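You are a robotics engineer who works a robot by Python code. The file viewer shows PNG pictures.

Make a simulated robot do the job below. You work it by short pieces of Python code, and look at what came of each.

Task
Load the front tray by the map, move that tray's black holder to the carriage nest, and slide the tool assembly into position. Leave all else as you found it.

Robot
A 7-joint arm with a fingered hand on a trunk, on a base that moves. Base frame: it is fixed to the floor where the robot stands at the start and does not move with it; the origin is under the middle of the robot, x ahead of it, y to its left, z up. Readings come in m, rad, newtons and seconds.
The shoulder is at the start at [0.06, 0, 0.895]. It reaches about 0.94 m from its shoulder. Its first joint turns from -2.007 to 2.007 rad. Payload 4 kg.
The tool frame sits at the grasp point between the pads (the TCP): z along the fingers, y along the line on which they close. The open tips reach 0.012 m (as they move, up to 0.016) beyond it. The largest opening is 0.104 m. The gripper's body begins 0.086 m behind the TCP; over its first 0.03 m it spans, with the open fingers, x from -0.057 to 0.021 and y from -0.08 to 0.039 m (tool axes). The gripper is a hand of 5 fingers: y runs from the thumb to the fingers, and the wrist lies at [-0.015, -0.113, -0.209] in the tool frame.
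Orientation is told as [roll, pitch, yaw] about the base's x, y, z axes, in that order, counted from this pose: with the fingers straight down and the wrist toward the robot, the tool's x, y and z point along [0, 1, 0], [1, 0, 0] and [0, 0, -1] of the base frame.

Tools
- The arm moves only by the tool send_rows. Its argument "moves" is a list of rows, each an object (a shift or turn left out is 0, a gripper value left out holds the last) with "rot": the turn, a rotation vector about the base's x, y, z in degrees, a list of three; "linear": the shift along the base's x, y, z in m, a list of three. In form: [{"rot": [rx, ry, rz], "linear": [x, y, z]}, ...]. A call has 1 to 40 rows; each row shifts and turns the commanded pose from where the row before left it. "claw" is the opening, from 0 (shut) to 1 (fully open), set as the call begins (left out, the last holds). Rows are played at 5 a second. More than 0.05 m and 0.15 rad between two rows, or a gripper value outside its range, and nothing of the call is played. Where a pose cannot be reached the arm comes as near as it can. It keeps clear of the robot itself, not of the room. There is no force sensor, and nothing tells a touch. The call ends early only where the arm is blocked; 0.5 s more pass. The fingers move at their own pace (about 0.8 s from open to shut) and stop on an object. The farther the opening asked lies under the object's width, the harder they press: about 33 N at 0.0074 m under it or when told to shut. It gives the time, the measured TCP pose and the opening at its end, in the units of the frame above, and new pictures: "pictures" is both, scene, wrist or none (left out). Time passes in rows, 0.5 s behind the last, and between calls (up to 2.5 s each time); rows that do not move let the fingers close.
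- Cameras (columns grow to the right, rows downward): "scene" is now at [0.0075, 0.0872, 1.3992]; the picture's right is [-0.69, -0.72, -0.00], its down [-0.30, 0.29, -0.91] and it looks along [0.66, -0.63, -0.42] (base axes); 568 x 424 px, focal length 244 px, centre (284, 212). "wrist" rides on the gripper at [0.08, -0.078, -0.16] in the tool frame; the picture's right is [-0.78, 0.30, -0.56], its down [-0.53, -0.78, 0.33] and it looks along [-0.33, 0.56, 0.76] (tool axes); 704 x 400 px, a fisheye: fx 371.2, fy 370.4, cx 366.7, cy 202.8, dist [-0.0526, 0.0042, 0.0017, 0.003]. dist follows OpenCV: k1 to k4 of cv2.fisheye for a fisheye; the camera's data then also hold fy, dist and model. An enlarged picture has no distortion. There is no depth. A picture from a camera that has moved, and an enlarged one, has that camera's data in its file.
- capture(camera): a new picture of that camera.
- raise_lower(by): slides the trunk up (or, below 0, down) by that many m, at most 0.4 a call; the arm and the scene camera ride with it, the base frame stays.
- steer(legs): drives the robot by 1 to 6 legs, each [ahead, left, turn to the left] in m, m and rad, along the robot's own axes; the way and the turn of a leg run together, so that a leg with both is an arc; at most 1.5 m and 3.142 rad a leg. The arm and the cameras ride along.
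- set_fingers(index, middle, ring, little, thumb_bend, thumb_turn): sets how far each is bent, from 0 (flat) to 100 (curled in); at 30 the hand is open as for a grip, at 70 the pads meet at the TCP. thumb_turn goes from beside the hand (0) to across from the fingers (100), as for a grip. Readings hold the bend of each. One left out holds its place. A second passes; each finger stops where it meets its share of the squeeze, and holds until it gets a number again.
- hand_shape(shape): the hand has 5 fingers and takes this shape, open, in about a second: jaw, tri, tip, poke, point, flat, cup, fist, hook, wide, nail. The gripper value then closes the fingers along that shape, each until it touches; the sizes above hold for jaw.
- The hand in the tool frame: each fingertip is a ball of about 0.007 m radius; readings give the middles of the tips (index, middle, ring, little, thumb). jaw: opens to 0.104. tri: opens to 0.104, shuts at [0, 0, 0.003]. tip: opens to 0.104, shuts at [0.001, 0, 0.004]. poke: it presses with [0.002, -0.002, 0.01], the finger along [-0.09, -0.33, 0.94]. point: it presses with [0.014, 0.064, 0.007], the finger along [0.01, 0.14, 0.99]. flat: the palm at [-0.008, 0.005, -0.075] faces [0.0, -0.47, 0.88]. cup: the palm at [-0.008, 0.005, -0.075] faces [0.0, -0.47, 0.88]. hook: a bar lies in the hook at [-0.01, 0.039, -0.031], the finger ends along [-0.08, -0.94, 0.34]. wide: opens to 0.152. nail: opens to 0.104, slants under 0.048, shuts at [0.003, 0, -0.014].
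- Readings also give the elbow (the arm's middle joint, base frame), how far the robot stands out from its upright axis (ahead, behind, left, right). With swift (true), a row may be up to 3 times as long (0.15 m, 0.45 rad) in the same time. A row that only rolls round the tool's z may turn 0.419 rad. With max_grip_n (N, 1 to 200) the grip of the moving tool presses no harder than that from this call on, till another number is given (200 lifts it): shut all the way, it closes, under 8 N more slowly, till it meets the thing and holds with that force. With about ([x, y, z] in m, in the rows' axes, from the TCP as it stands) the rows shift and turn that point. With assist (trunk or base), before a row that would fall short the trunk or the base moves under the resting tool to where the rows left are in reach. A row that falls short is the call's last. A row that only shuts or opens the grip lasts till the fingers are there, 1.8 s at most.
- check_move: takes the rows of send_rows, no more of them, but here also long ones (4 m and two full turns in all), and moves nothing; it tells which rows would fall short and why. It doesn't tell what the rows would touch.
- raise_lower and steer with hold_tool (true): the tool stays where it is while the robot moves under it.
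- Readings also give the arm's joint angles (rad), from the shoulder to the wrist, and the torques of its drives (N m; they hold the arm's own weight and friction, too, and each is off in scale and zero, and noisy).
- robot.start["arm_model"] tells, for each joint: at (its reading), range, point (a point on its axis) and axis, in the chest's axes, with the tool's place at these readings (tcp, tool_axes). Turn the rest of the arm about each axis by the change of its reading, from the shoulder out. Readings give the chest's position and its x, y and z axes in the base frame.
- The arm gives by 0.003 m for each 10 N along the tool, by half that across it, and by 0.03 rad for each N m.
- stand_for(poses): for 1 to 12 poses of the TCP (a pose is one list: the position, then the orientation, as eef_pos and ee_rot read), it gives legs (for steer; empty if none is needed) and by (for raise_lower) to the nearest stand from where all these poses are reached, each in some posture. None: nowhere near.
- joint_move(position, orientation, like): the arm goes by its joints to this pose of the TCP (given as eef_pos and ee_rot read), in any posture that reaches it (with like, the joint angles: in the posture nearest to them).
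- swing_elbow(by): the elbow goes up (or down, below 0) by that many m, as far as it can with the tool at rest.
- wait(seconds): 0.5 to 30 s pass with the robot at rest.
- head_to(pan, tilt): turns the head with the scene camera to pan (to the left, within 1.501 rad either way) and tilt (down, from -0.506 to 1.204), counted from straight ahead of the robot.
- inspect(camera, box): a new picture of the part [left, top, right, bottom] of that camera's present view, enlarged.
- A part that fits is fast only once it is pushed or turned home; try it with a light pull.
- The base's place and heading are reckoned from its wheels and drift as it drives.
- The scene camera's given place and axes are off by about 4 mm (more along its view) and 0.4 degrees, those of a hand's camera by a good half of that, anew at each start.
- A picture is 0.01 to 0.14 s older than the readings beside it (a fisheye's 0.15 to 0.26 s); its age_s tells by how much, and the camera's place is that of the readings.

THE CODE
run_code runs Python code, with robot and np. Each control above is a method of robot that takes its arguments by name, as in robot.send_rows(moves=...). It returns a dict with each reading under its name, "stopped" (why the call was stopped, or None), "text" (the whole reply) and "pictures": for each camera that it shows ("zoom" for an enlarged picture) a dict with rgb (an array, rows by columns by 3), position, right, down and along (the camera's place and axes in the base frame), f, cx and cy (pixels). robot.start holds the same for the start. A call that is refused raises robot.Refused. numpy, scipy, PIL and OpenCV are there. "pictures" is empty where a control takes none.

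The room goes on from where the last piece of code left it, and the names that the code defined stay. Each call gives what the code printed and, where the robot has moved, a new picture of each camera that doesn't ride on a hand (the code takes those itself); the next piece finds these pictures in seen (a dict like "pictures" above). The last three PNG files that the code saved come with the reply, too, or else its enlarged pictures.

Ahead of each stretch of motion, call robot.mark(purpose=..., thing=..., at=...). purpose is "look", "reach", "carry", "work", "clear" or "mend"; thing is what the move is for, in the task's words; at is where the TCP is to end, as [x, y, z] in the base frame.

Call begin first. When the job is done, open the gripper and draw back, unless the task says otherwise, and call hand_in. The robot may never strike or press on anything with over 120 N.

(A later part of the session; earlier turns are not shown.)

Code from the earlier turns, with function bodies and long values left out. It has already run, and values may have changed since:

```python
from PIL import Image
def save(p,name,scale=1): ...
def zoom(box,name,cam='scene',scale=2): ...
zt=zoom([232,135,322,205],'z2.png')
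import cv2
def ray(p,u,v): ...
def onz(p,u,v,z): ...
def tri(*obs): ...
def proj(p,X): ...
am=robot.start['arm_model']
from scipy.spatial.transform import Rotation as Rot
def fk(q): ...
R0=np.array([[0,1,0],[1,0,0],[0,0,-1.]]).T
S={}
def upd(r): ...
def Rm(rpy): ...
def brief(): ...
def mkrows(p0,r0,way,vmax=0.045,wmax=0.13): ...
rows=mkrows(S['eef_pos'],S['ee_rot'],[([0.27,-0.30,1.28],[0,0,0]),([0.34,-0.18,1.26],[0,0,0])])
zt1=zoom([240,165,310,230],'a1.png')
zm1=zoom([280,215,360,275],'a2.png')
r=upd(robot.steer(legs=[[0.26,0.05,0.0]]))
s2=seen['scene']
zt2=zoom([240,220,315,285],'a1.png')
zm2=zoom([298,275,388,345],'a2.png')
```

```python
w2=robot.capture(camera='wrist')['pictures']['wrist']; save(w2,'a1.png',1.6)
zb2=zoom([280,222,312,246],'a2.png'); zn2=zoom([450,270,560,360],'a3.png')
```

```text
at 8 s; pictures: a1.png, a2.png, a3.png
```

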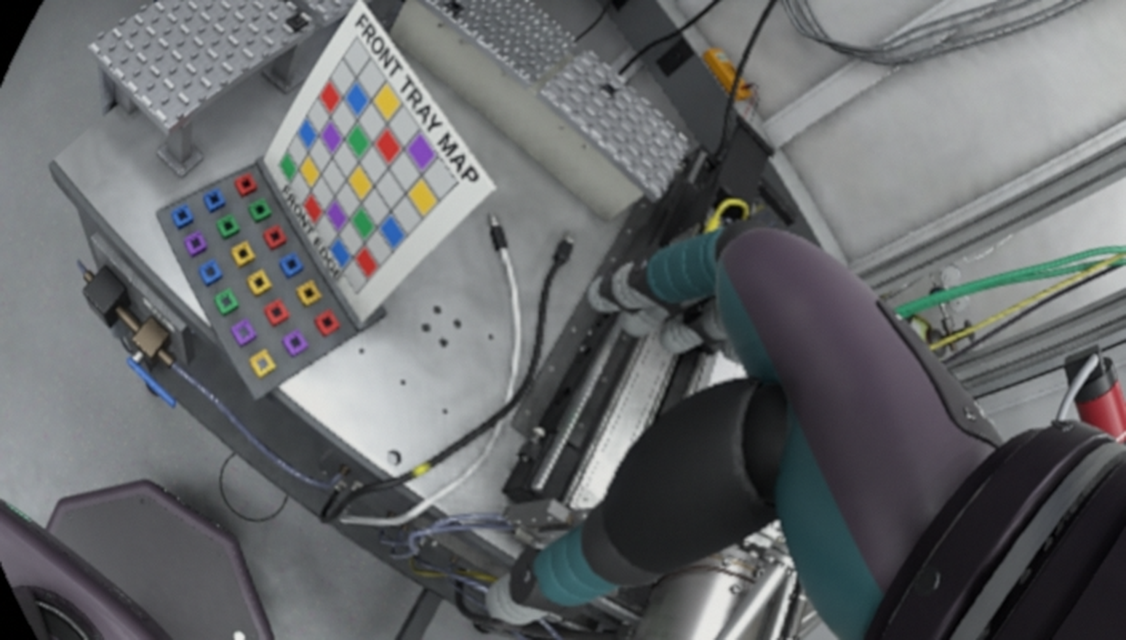

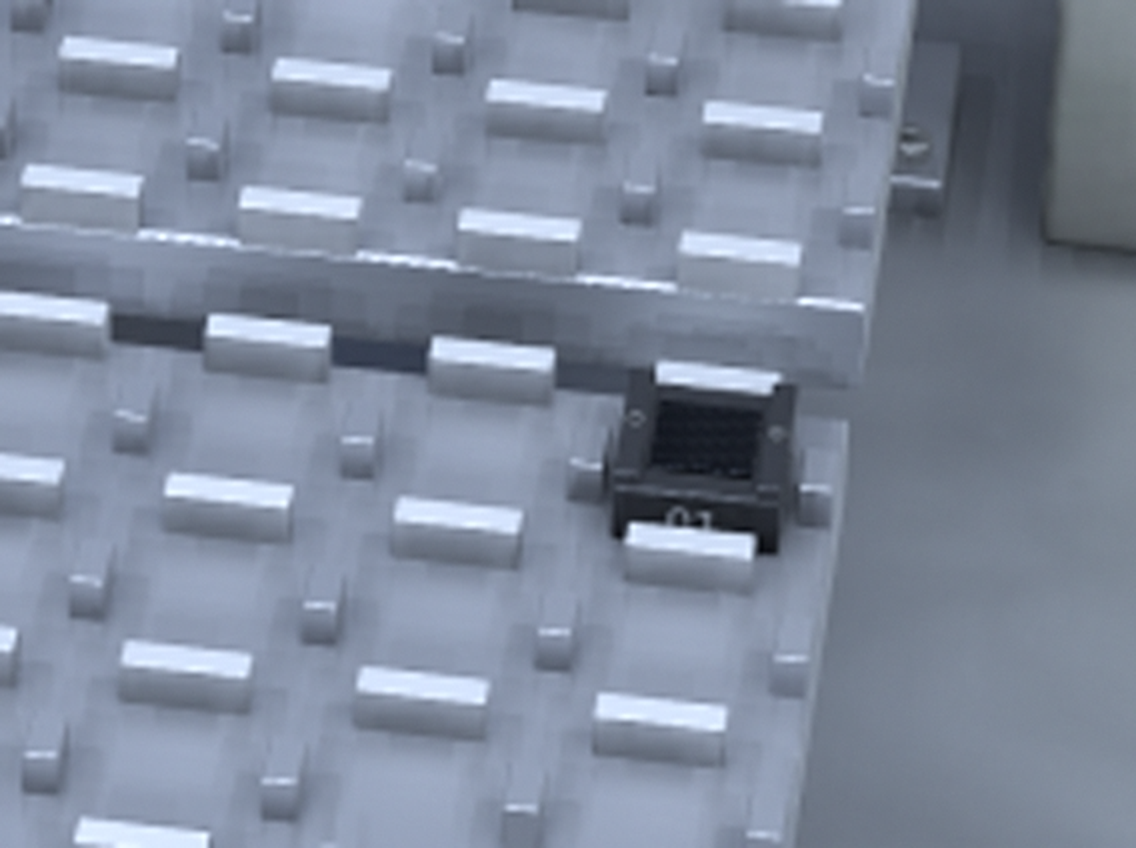

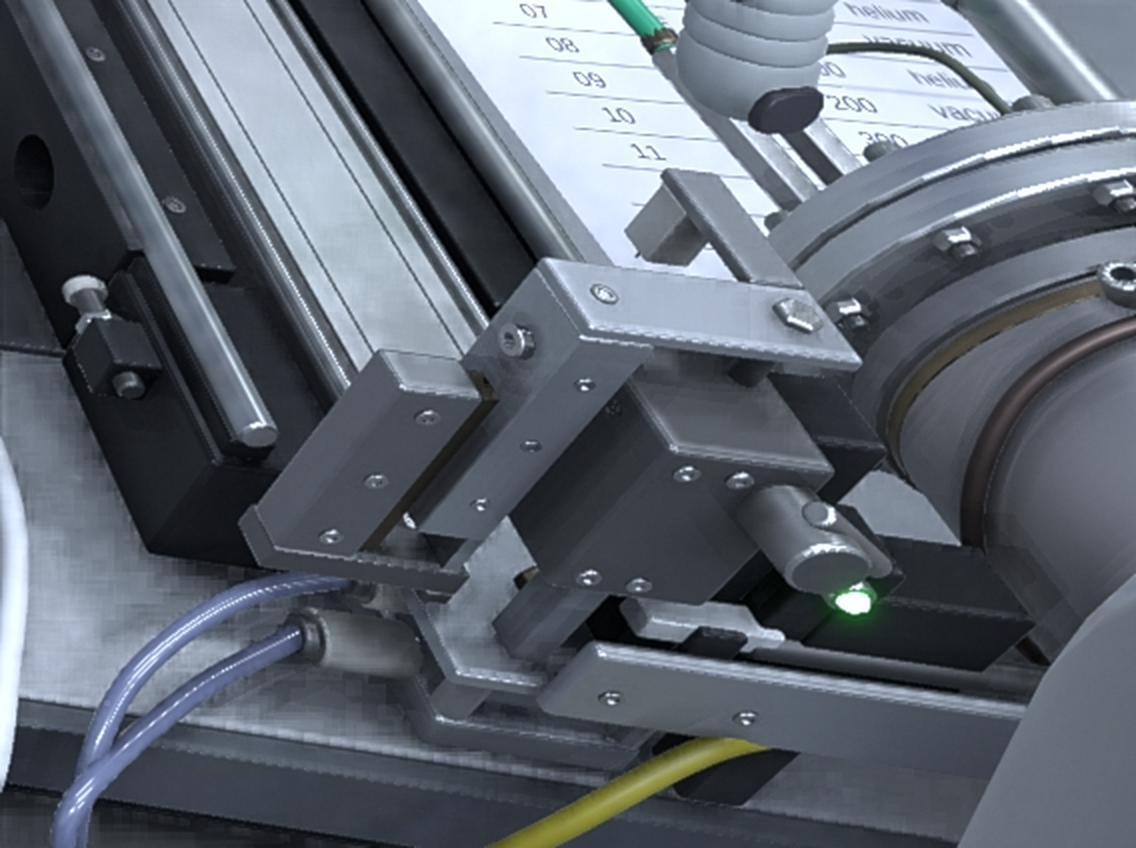

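```python
wm2=zoom([90,95,230,250],'a1.png','wrist'); wt2=zoom([45,0,215,95],'a2.png','wrist')
print({k:v for k,v in wm2.items() if k!='rgb'},wm2['rgb'].shape)
# scene views: dark sample centres
from scipy import ndimage as ndi
def darkc(p,u,v,rad=12,thr=70):
    im=p['rgb'].astype(float).max(2)
    u0,v0=int(round(u)),int(round(v))
    sub=im[v0-rad:v0+rad+1,u0-rad:u0+rad+1]
    m=ndi.binary_opening(sub<thr,iterations=1); lab,n=ndi.label(m)
    if n==0: return None
    cs=ndi.center_of_mass(m,lab,range(1,n+1))
    k=np.argmin([np.hypot(c[0]-rad,c[1]-rad) for c in cs])
    return u0-rad+cs[k][1],v0-rad+cs[k][0]
g2=[(286,112),(406,160),(532,210),(661,262),(797,316),(935,372),(232,216),(357,269),(487,323),(621,378),(759,436),(903,495),(175,330),(305,385),(438,444),(576,504),(720,567),(869,632)]
g1=[(323,240),(430,275),(541,311),(654,347),(769,383),(888,421),(269,313),(379,350),(491,388),(607,427),(725,466),(848,508),(212,392),(323,431),(439,471),(557,512),(678,554),(803,597)]
for a,b in zip(g2,g1):
    X,e=tri((zm2,a[0]/2,a[1]/2),(zm1,b[0]/2,b[1]/2)); print(X,e)
print('tray',[tri((zt2,a[0]/2,a[1]/2),(zt1,b[0]/2,b[1]/2),(zt,c[0]/2,c[1]/2)) for a,b,c in [((164,660),(185,695),(143,584)),((838,746),(699,747),(667,627)),((866,188),(745,401),(711,343))]])
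```

```text
{'position': array([ 0.5206, -0.0522,  1.4206]), 'right': array([ 0.2971, -0.7768,  0.5553]), 'down': array([-0.7778, -0.5342, -0.3312]), 'along': array([ 0.5539, -0.3335, -0.7629]), 'f': 1129.6, 'cx': 1144.5, 'cy': 481.1, 'age_s': 0.241} (704, 704, 3)
[0.7965 0.119  0.9129] [0.0006, 0.0006]
[0.7839 0.0893 0.9117] [0.0005, 0.0005]
[0.7707 0.0591 0.9108] [0.0004, 0.0004]
[0.7568 0.0293 0.9109] [0.0003, 0.0003]
[ 0.7414 -0.0001  0.9128] [0.0005, 0.0005]
[ 0.7275 -0.0297  0.9128] [0.0003, 0.0003]
[0.7639 0.1346 0.9127] [0.0004, 0.0004]
[0.75   0.1047 0.9125] [0.0003, 0.0003]
[0.7363 0.0748 0.9122] [0.0004, 0.0004]
[0.7235 0.0447 0.9111] [0.0004, 0.0004]
[0.7093 0.0152 0.9115] [0.0003, 0.0003]
[ 0.6969 -0.0154  0.9096] [0.0003, 0.0003]
[0.7306 0.15   0.9125] [0.0003, 0.0003]
[0.7175 0.1201 0.9118] [0.0006, 0.0006]
[0.7036 0.0902 0.9116] [0.0003, 0.0003]
[0.6901 0.0604 0.9112] [0.0003, 0.0003]
[0.6759 0.0306 0.9115] [0.0004, 0.0004]
[0.662  0.0009 0.9115] [0.0004, 0.0004]
tray [(array([0.7723, 0.3386, 0.9903]), [0.0003, 0.0005, 0.0001]), (array([0.756 , 0.1885, 0.9892]), [0.0002, 0.0003, 0.0001]), (array([0.9359, 0.1817, 0.9972]), [0.0005, 0.0002, 0.0005])]
at 8 s; pictures: a1.png, a2.png
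```

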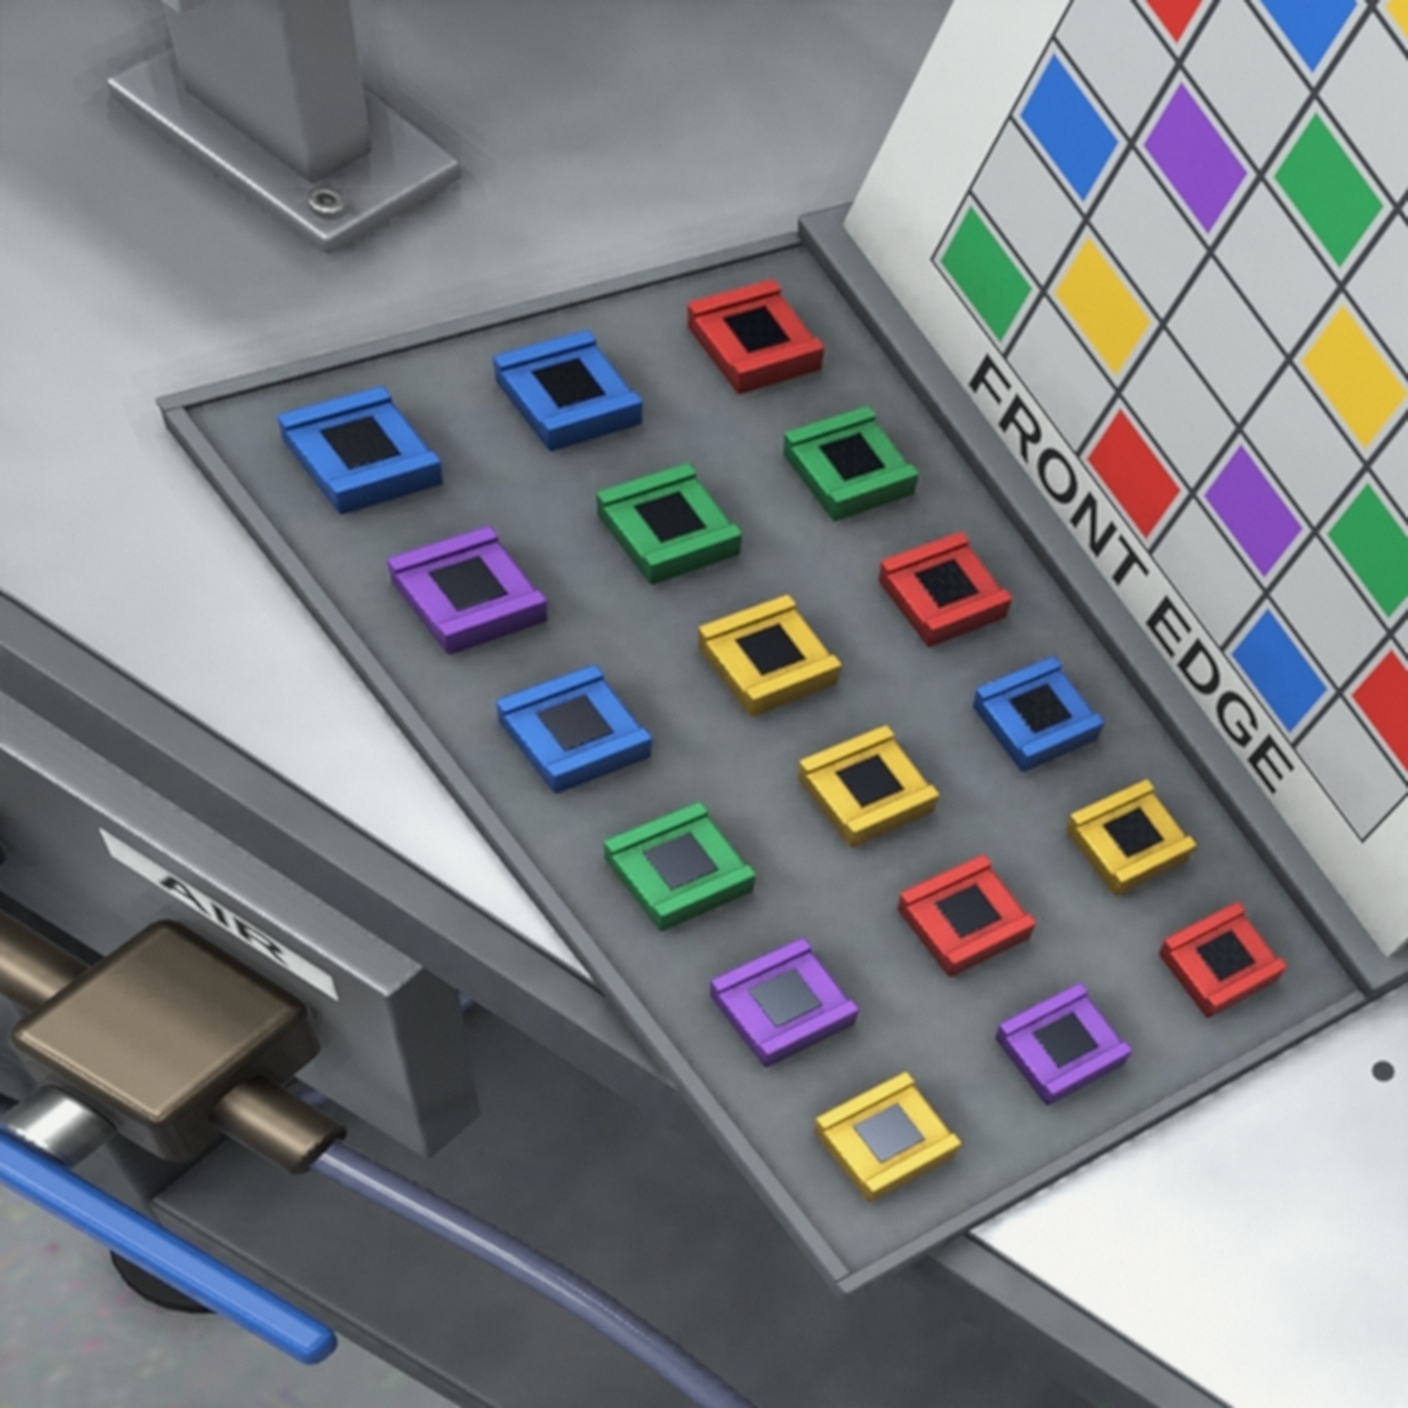

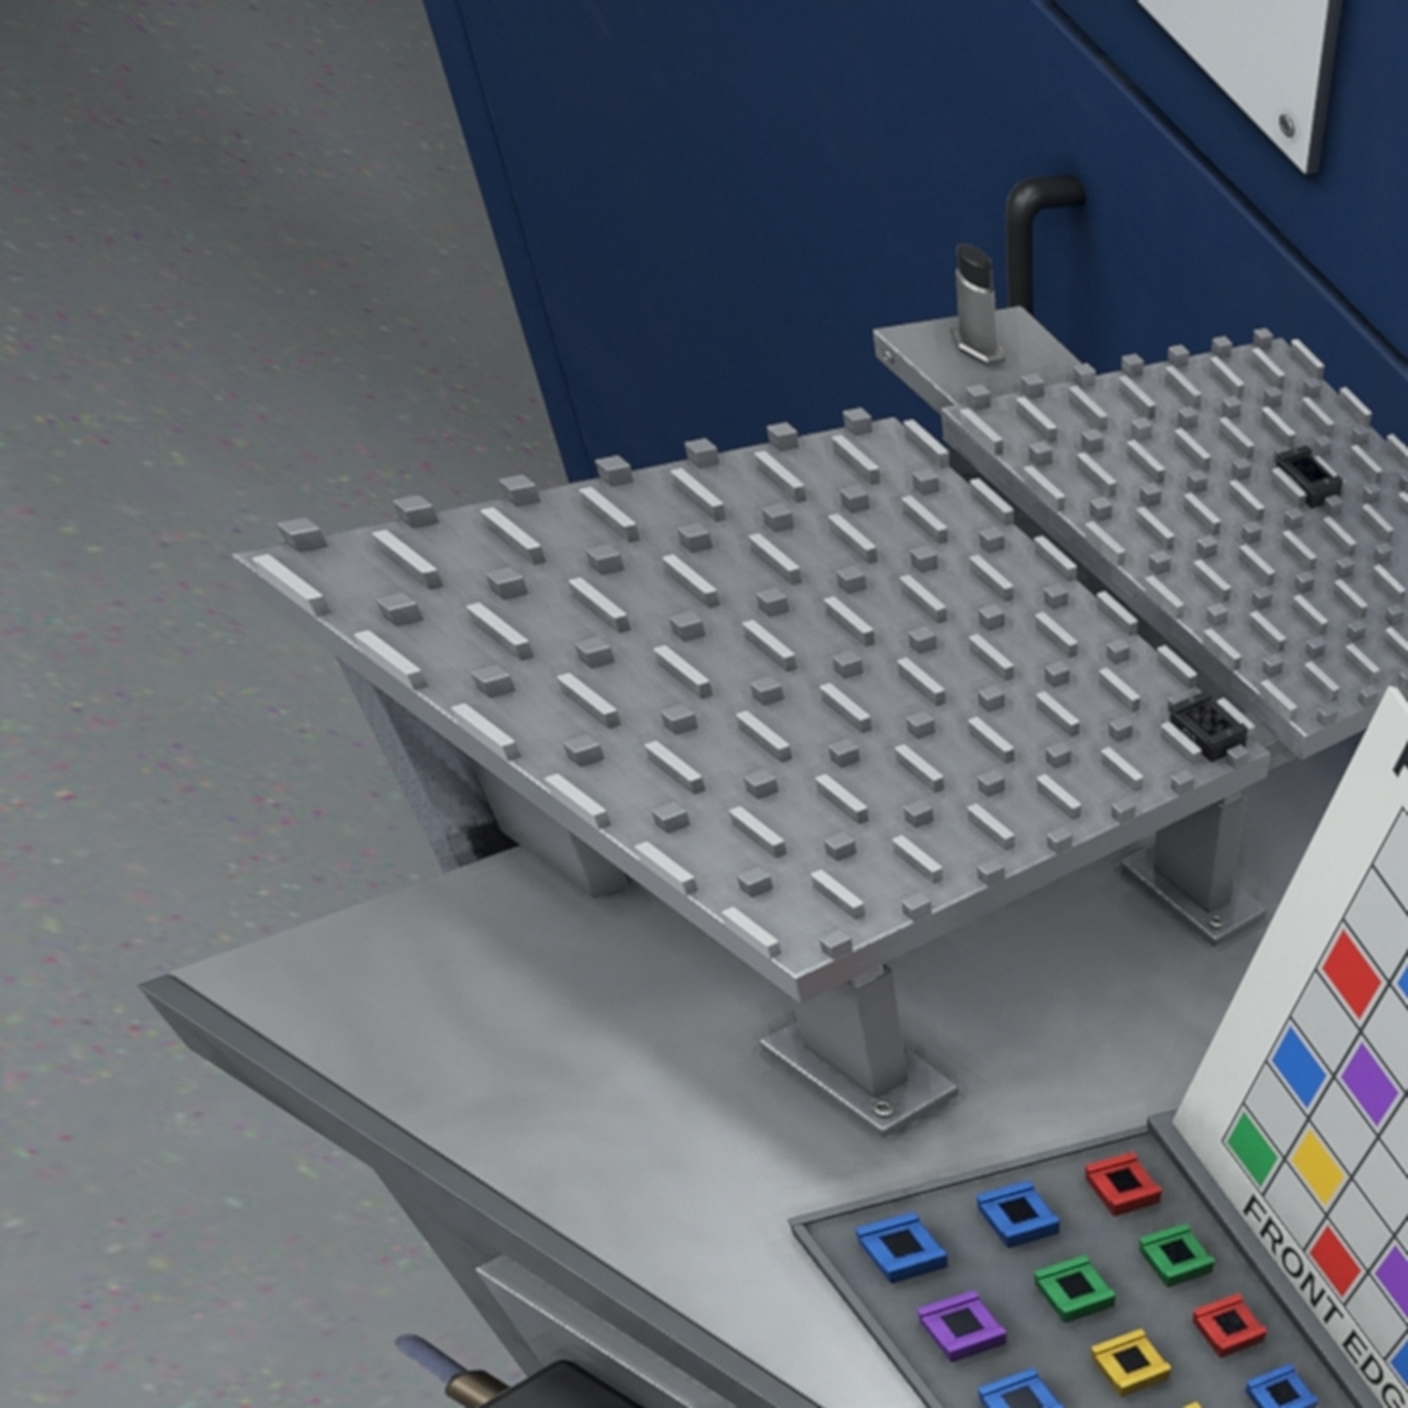

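```python
gw=[(756,328),(852,457),(946,582),(1041,707),(1133,830),(1226,955),(568,381),(669,516),(771,648),(869,780),(967,910),(1064,1039),(360,442),(469,582),(574,722),(680,860),(786,996),(889,1131)]
H=[]
for a,b in zip(g2,gw):
    X,e=tri((zm2,a[0]/2,a[1]/2),(wm2,b[0]/2,b[1]/2)); H.append(X); print(X,e)
H=np.array(H)
print('tray',tri((zt2,82,330),(wt2,235/2,555/2)),tri((zt2,419,373),(wt2,800/2,978/2)),tri((zt2,433,94),(wt2,1210/2,719/2)))
# ortho views
def ortho(p,c,yaw,size,res,z):
    n=(int(size[0]/res),int(size[1]/res))
    a=np.array([np.cos(yaw),np.sin(yaw),0]);b=np.array([-np.sin(yaw),np.cos(yaw),0])
    i,j=np.mgrid[0:n[0],0:n[1]]
    X=np.array([c[0],c[1],z])+(-(i-(n[0]-1)/2)*res)[...,None]*a+(-(j-(n[1]-1)/2)*res)[...,None]*b
    uv=proj(p,X).astype(np.float32)
    return cv2.remap(p['rgb'].astype('uint8'),uv[...,0],uv[...,1],cv2.INTER_CUBIC)
o1=ortho(zt2,[0.853,0.255],-0.108,(0.22,0.18),0.00025,0.994);o2=ortho(wt2,[0.853,0.255],-0.108,(0.22,0.18),0.00025,0.994)
Image.fromarray(np.hstack([o1,o2])).save('a1.png')
print('map',tri((s2,330,217),(w2,360/1.6,1)),tri((s2,402,237),(w2,495/1.6,187/1.6)),tri((zm2,1033/2,303/2),(wm2,1388/2,955/2)),tri((zm2,958/2,211/2),(wm2,1364/2,839/2)))
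```

```text
[0.8019 0.1172 0.9058] [0.0006, 0.0006]
[0.7884 0.0871 0.9048] [0.0011, 0.0011]
[0.7742 0.0569 0.9051] [0.0011, 0.0011]
[0.7608 0.0266 0.904 ] [0.0012, 0.0012]
[ 0.7463 -0.0037  0.9047] [0.0012, 0.0012]
[ 0.7326 -0.0342  0.9035] [0.0016, 0.0016]
[0.7679 0.1331 0.9065] [0.0008, 0.0008]
[0.7538 0.1029 0.9061] [0.001, 0.001]
[0.7401 0.0726 0.9056] [0.0011, 0.0011]
[0.7257 0.0424 0.9061] [0.0014, 0.0014]
[0.7118 0.0123 0.9057] [0.0016, 0.0016]
[ 0.6975 -0.0178  0.9062] [0.0019, 0.0019]
[0.7337 0.1488 0.9069] [0.001, 0.001]
[0.7197 0.1185 0.9072] [0.0011, 0.0011]
[0.7054 0.0884 0.9071] [0.0013, 0.0013]
[0.6916 0.0583 0.9068] [0.0015, 0.0015]
[0.6778 0.028  0.9063] [0.0016, 0.0016]
[ 0.6637 -0.0021  0.9064] [0.0017, 0.0017]
tray (array([0.7736, 0.3387, 0.9888]), [0.0, 0.0]) (array([0.7578, 0.188 , 0.9863]), [0.0006, 0.0006]) (array([0.9411, 0.181 , 0.993 ]), [0.0001, 0.0001])
map (array([0.8856, 0.0975, 1.108 ]), [0.001, 0.001]) (array([ 0.8027, -0.0851,  1.1077]), [0.0012, 0.0012]) (array([ 0.7519, -0.0627,  0.905 ]), [0.0019, 0.0019]) (array([ 0.7658, -0.0443,  0.9215]), [0.0016, 0.0016])
at 8 s; pictures: a1.png
```

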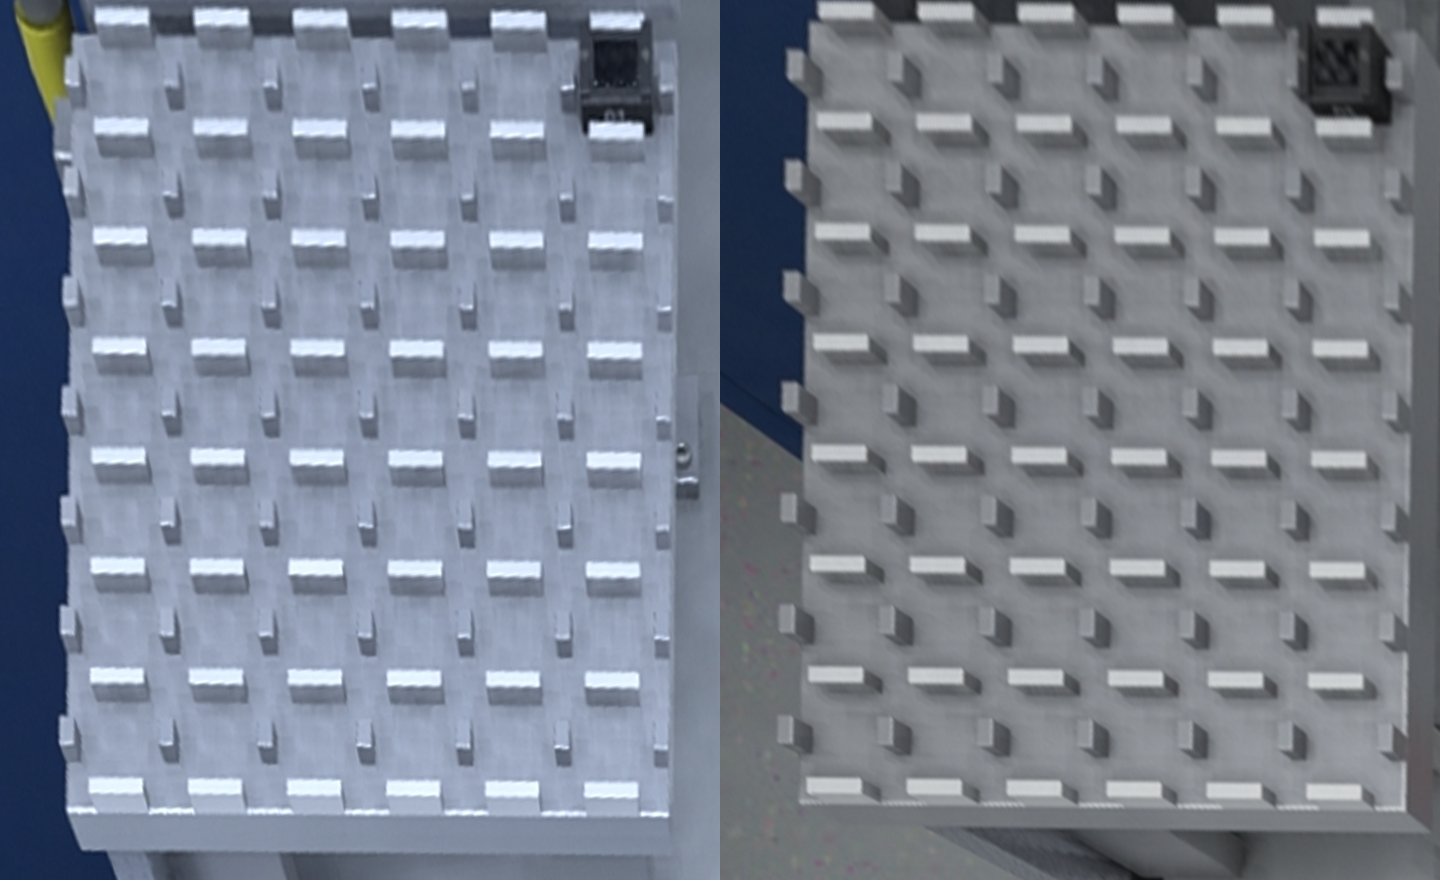

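```python
print(np.degrees(np.arctan2(*(H[0:6].mean(0)-H[12:18].mean(0))[[1,0]])), np.degrees(np.arctan2(*(H[0::6].mean(0)-H[5::6].mean(0))[[1,0]]))-90)
YM=np.radians(-24.7)
LOG=[]
def wlog(tag):
    p=robot.capture(camera='wrist')['pictures']['wrist']; LOG.append((tag,dict(S),p)); return p
LOG.append(('w2',dict(S),w2))
robot.mark(purpose='reach',thing='yellow holder',at=[0.664,-0.002,0.92])
r=upd(robot.hand_shape(shape='nail')); print(r['fingertips'],r['bend'],r['finger_gap'])
rows=mkrows(S['eef_pos'],S['ee_rot'],[([0.655,-0.015,1.04],[0,0,YM]),([0.664,-0.002,0.97],[0,0,YM])])
print(robot.check_move(moves=rows)['text'])
r=upd(robot.send_rows(moves=rows,claw=0.28)); print(r['text'])
w3=wlog('w3'); save(w3,'a1.png',1.6)
```

```text
-24.76599600929539 -24.820998798959877
[[0.0011, 0.0581, 0.0031], [-0.0089, -0.0033, -0.0431], [-0.0251, -0.0078, -0.0494], [-0.0367, -0.0079, -0.056], [-0.0007, -0.0588, 0.0021]] [31.0, 90.0, 92.0, 92.0, 30.0, 97.0] 0.103
would fall short: row 2, 3, 4, 5, 6 (row 2: joint 2 at its end (1 is at the shoulder); short by 0.029 m and 0.052 rad; another posture of the arm reaches the last pose; with assist the robot looks for a place from which the rows are in reach)
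fingertips at the last pose, as now bent (base frame): [[0.716, -0.027, 0.965], [0.656, -0.011, 1.011], [0.645, -0.023, 1.018], [0.639, -0.034, 1.024], [0.609, 0.021, 0.966]]
time_s: 10.7
eef_pos: [0.61, -0.1079, 1.2154]
ee_rot: [0.002, 0.001, -0.092]
finger_gap: 0.0251
shape: nail
bend: [73.0, 94.0, 96.0, 97.0, 50.0, 100.0]
fingertips: [[0.0029, 0.0149, -0.0159], [-0.0088, -0.0035, -0.0489], [-0.0252, -0.0066, -0.0575], [-0.0361, -0.0081, -0.0627], [0.0011, -0.0177, -0.0153]]
joint angles: [0.782, -0.311, 0.028, 1.747, 0.417, 1.201, -0.71]
joint torques: [0.08, -2.76, -0.35, -9.53, 0.49, -0.47, 0.02]
elbow: [0.243, 0.1242, 1.3769]
out of reach, approached as far as the arm can: row 2 (row 2: joint 2 at its end (1 is at the shoulder); short by 0.031 m and 0.052 rad)
joints allow a turn about the tool's z of: [0.0, -1.396]
trunk travel left (down, up): [-0.623, 0.367]
robot x, y, heading: [0.2588, 0.0492, 0.001]
stands out: [0.412, 0.276, 0.276, 0.276]
chest position: [0.2601, 0.0483, 1.0429]
chest axes: [[1.0, -0.0015, -0.0002], [0.0015, 1.0, -0.0005], [0.0002, 0.0005, 1.0]]
head pan, tilt: [0.049, 0.6]
at 11 s; pictures: scene, a1.png
```

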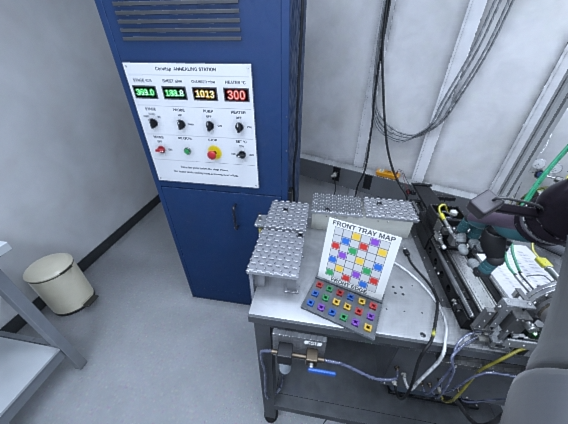

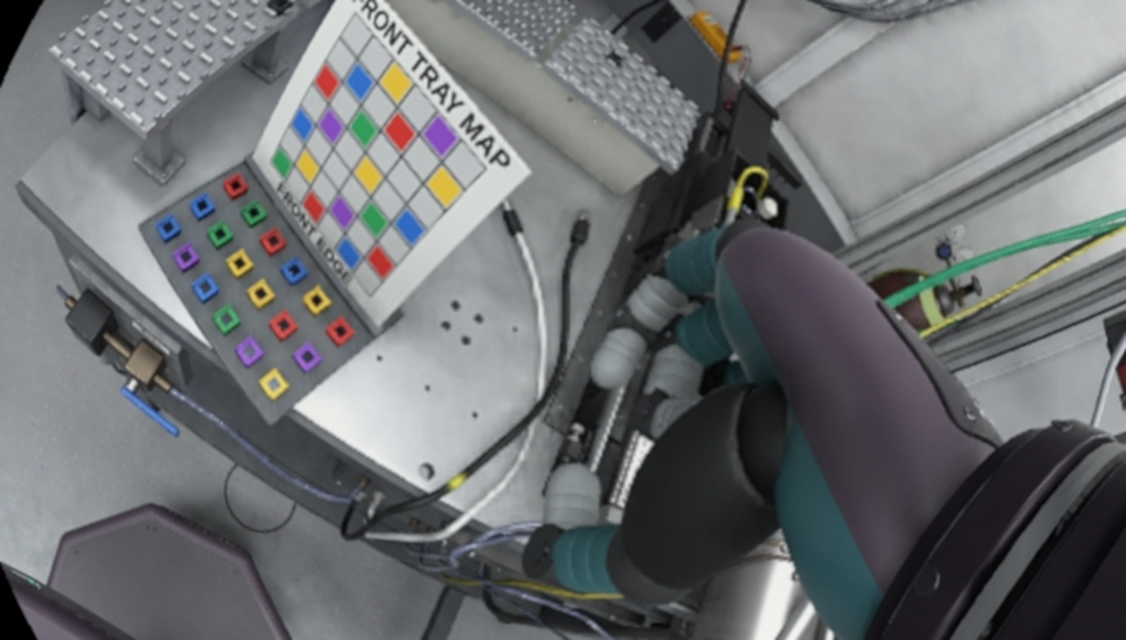

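```python
zf3=zoom([445,205,535,285],'a1.png'); wf3=zoom([310,165,470,385],'a2.png','wrist')
wm3=zoom([80,100,235,270],'b1.png','wrist'); wt3=zoom([25,0,195,95],'b2.png','wrist')
from scipy.optimize import least_squares
lo=np.array(am['range'])[:,0];hi=np.array(am['range'])[:,1]
def ik(P,rpy,sw,chest=None,q0=None):
    chest=np.array(S['chest position'] if chest is None else chest)
    R=Rm(rpy);P=np.array(P)-chest
    sh=np.array(am['point'][1]);W=P+R@np.array([-0.015,-0.113,-0.209])
    n=W-sh;d=np.linalg.norm(n);n/=d
    if d>0.698: return None
    up=np.array([0,0,1.])-n*n[2];up/=np.linalg.norm(up);rt=np.cross(n,up)
    E=sh+n*d/2+np.sqrt(0.35**2-d*d/4)*(np.cos(sw)*up+np.sin(sw)*rt)
    def f(q):
        p,Rr,pts=fk(q);return np.r_[p-P,0.3*Rot.from_matrix(Rr@R.T).as_rotvec(),0.1*(pts[3]-E)]
    s=least_squares(f,np.array(S['joint angles'] if q0 is None else q0))
    return s.x,fk(s.x)[2][3]+chest
for sw in (0.0,0.5,0.9):
    print('sw',sw)
    for P,y in [([0.664,0,0.90],YM),([0.664,0,1.02],YM),([0.734,0.149,0.90],YM),([0.734,0.149,1.02],YM),([0.79,0.32,0.99],-0.11),([0.94,0.18,0.99],-0.11),([0.95,0.28,1.02],-0.11)]:
        print(P,*ik(P,[0,0,y],sw))
```

```text
sw 0.0
[0.664, 0, 0.9] [ 3.2129 -0.0832  3.1497  2.4278 -1.4905  0.219   1.7872] [0.3487 0.0469 1.3918]
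[0.664, 0, 1.02] [ 0.0614 -0.2261 -0.0025  2.2553 -0.4329  0.5414  0.6754] [0.2415 0.0539 1.3841]
[0.734, 0.149, 0.9] [ 2.7304 -0.3105  3.1452  2.1284 -1.1326  0.5212  1.8089] [0.4177 0.0917 1.3763]
[0.734, 0.149, 1.02] [-0.4012  0.0665  0.0132  1.9887 -0.7135  0.7595  1.2939] [0.3412 0.0581 1.3922]
[0.79, 0.32, 0.99] [ 2.4966 -0.4041  3.1443  1.6594 -0.6949  0.7028  1.2133] [0.4297 0.1316 1.3648]
[0.94, 0.18, 0.99] [ 2.8936 -0.6015  3.1434  1.3572 -0.3833  0.6032  0.6122] [0.5117 0.0976 1.3316]
[0.95, 0.28, 1.02] [ 2.7253 -0.6953  3.1436  1.1136 -0.4351  0.8043  0.7475] [0.5248 0.1396 1.3118]
sw 0.5
[0.664, 0, 0.9] [ 1.3872  0.4825  1.4812  2.428   1.4791 -0.6864 -1.3615] [ 0.3494 -0.1107  1.3531]
[0.664, 0, 1.02] [-1.1631 -0.479  -0.9571  2.2553 -1.0558  0.8561  1.1927] [ 0.2558 -0.099   1.3537]
[0.734, 0.149, 0.9] [ 3.638  -0.5611  4.23    2.1286 -1.5026  0.9447  1.9709] [ 0.4835 -0.0397  1.3395]
[0.734, 0.149, 1.02] [ 4.0159 -0.4329  4.693   1.9885 -1.1757  1.1013  1.5983] [ 0.4139 -0.0636  1.3608]
[0.79, 0.32, 0.99] [ 3.1922 -0.5848  4.106   1.6595 -1.2227  1.0058  1.4924] [0.5127 0.0391 1.3349]
[0.94, 0.18, 0.99] [ 3.3666 -0.722   3.9127  1.3574 -1.054   0.8116  0.9743] [ 0.5452 -0.0027  1.3058]
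[0.95, 0.28, 1.02] [ 3.0914 -0.7869  3.8426  1.1137 -1.0215  0.9802  0.9991] [0.5673 0.0614 1.2902]
sw 0.9
[0.664, 0, 0.9] [ 1.3957  0.857   1.6303  2.4283 -1.7591  1.0581  1.7128] [ 0.3659 -0.2116  1.2723]
[0.664, 0, 1.02] [-1.4902 -0.7872 -1.0513  2.2553 -1.313   1.1913  1.3512] [ 0.2998 -0.1981  1.2901]
[0.734, 0.149, 0.9] [ 3.8035 -0.8932  4.5516  2.1286 -1.6939  1.2937  1.9602] [ 0.5348 -0.1187  1.2626]
[0.734, 0.149, 1.02] [ 0.8317  0.7663  1.736   1.9889 -1.4241  1.424   1.692 ] [ 0.4834 -0.1305  1.2953]
[0.79, 0.32, 0.99] [ 3.3673 -0.8561  4.5108  1.6596 -1.5208  1.2943  1.5559] [ 0.5774 -0.0102  1.2725]
[0.94, 0.18, 0.99] [ 3.5527 -0.9319  4.3526  1.3575 -1.4278  1.0485  1.0752] [ 0.5773 -0.0634  1.2518]
[0.95, 0.28, 1.02] [ 3.2569 -0.9553  4.2906  1.1138 -1.4021  1.1773  1.0829] [0.6036 0.016  1.2452]
at 11 s; pictures: a2.png, b1.png, b2.png
```

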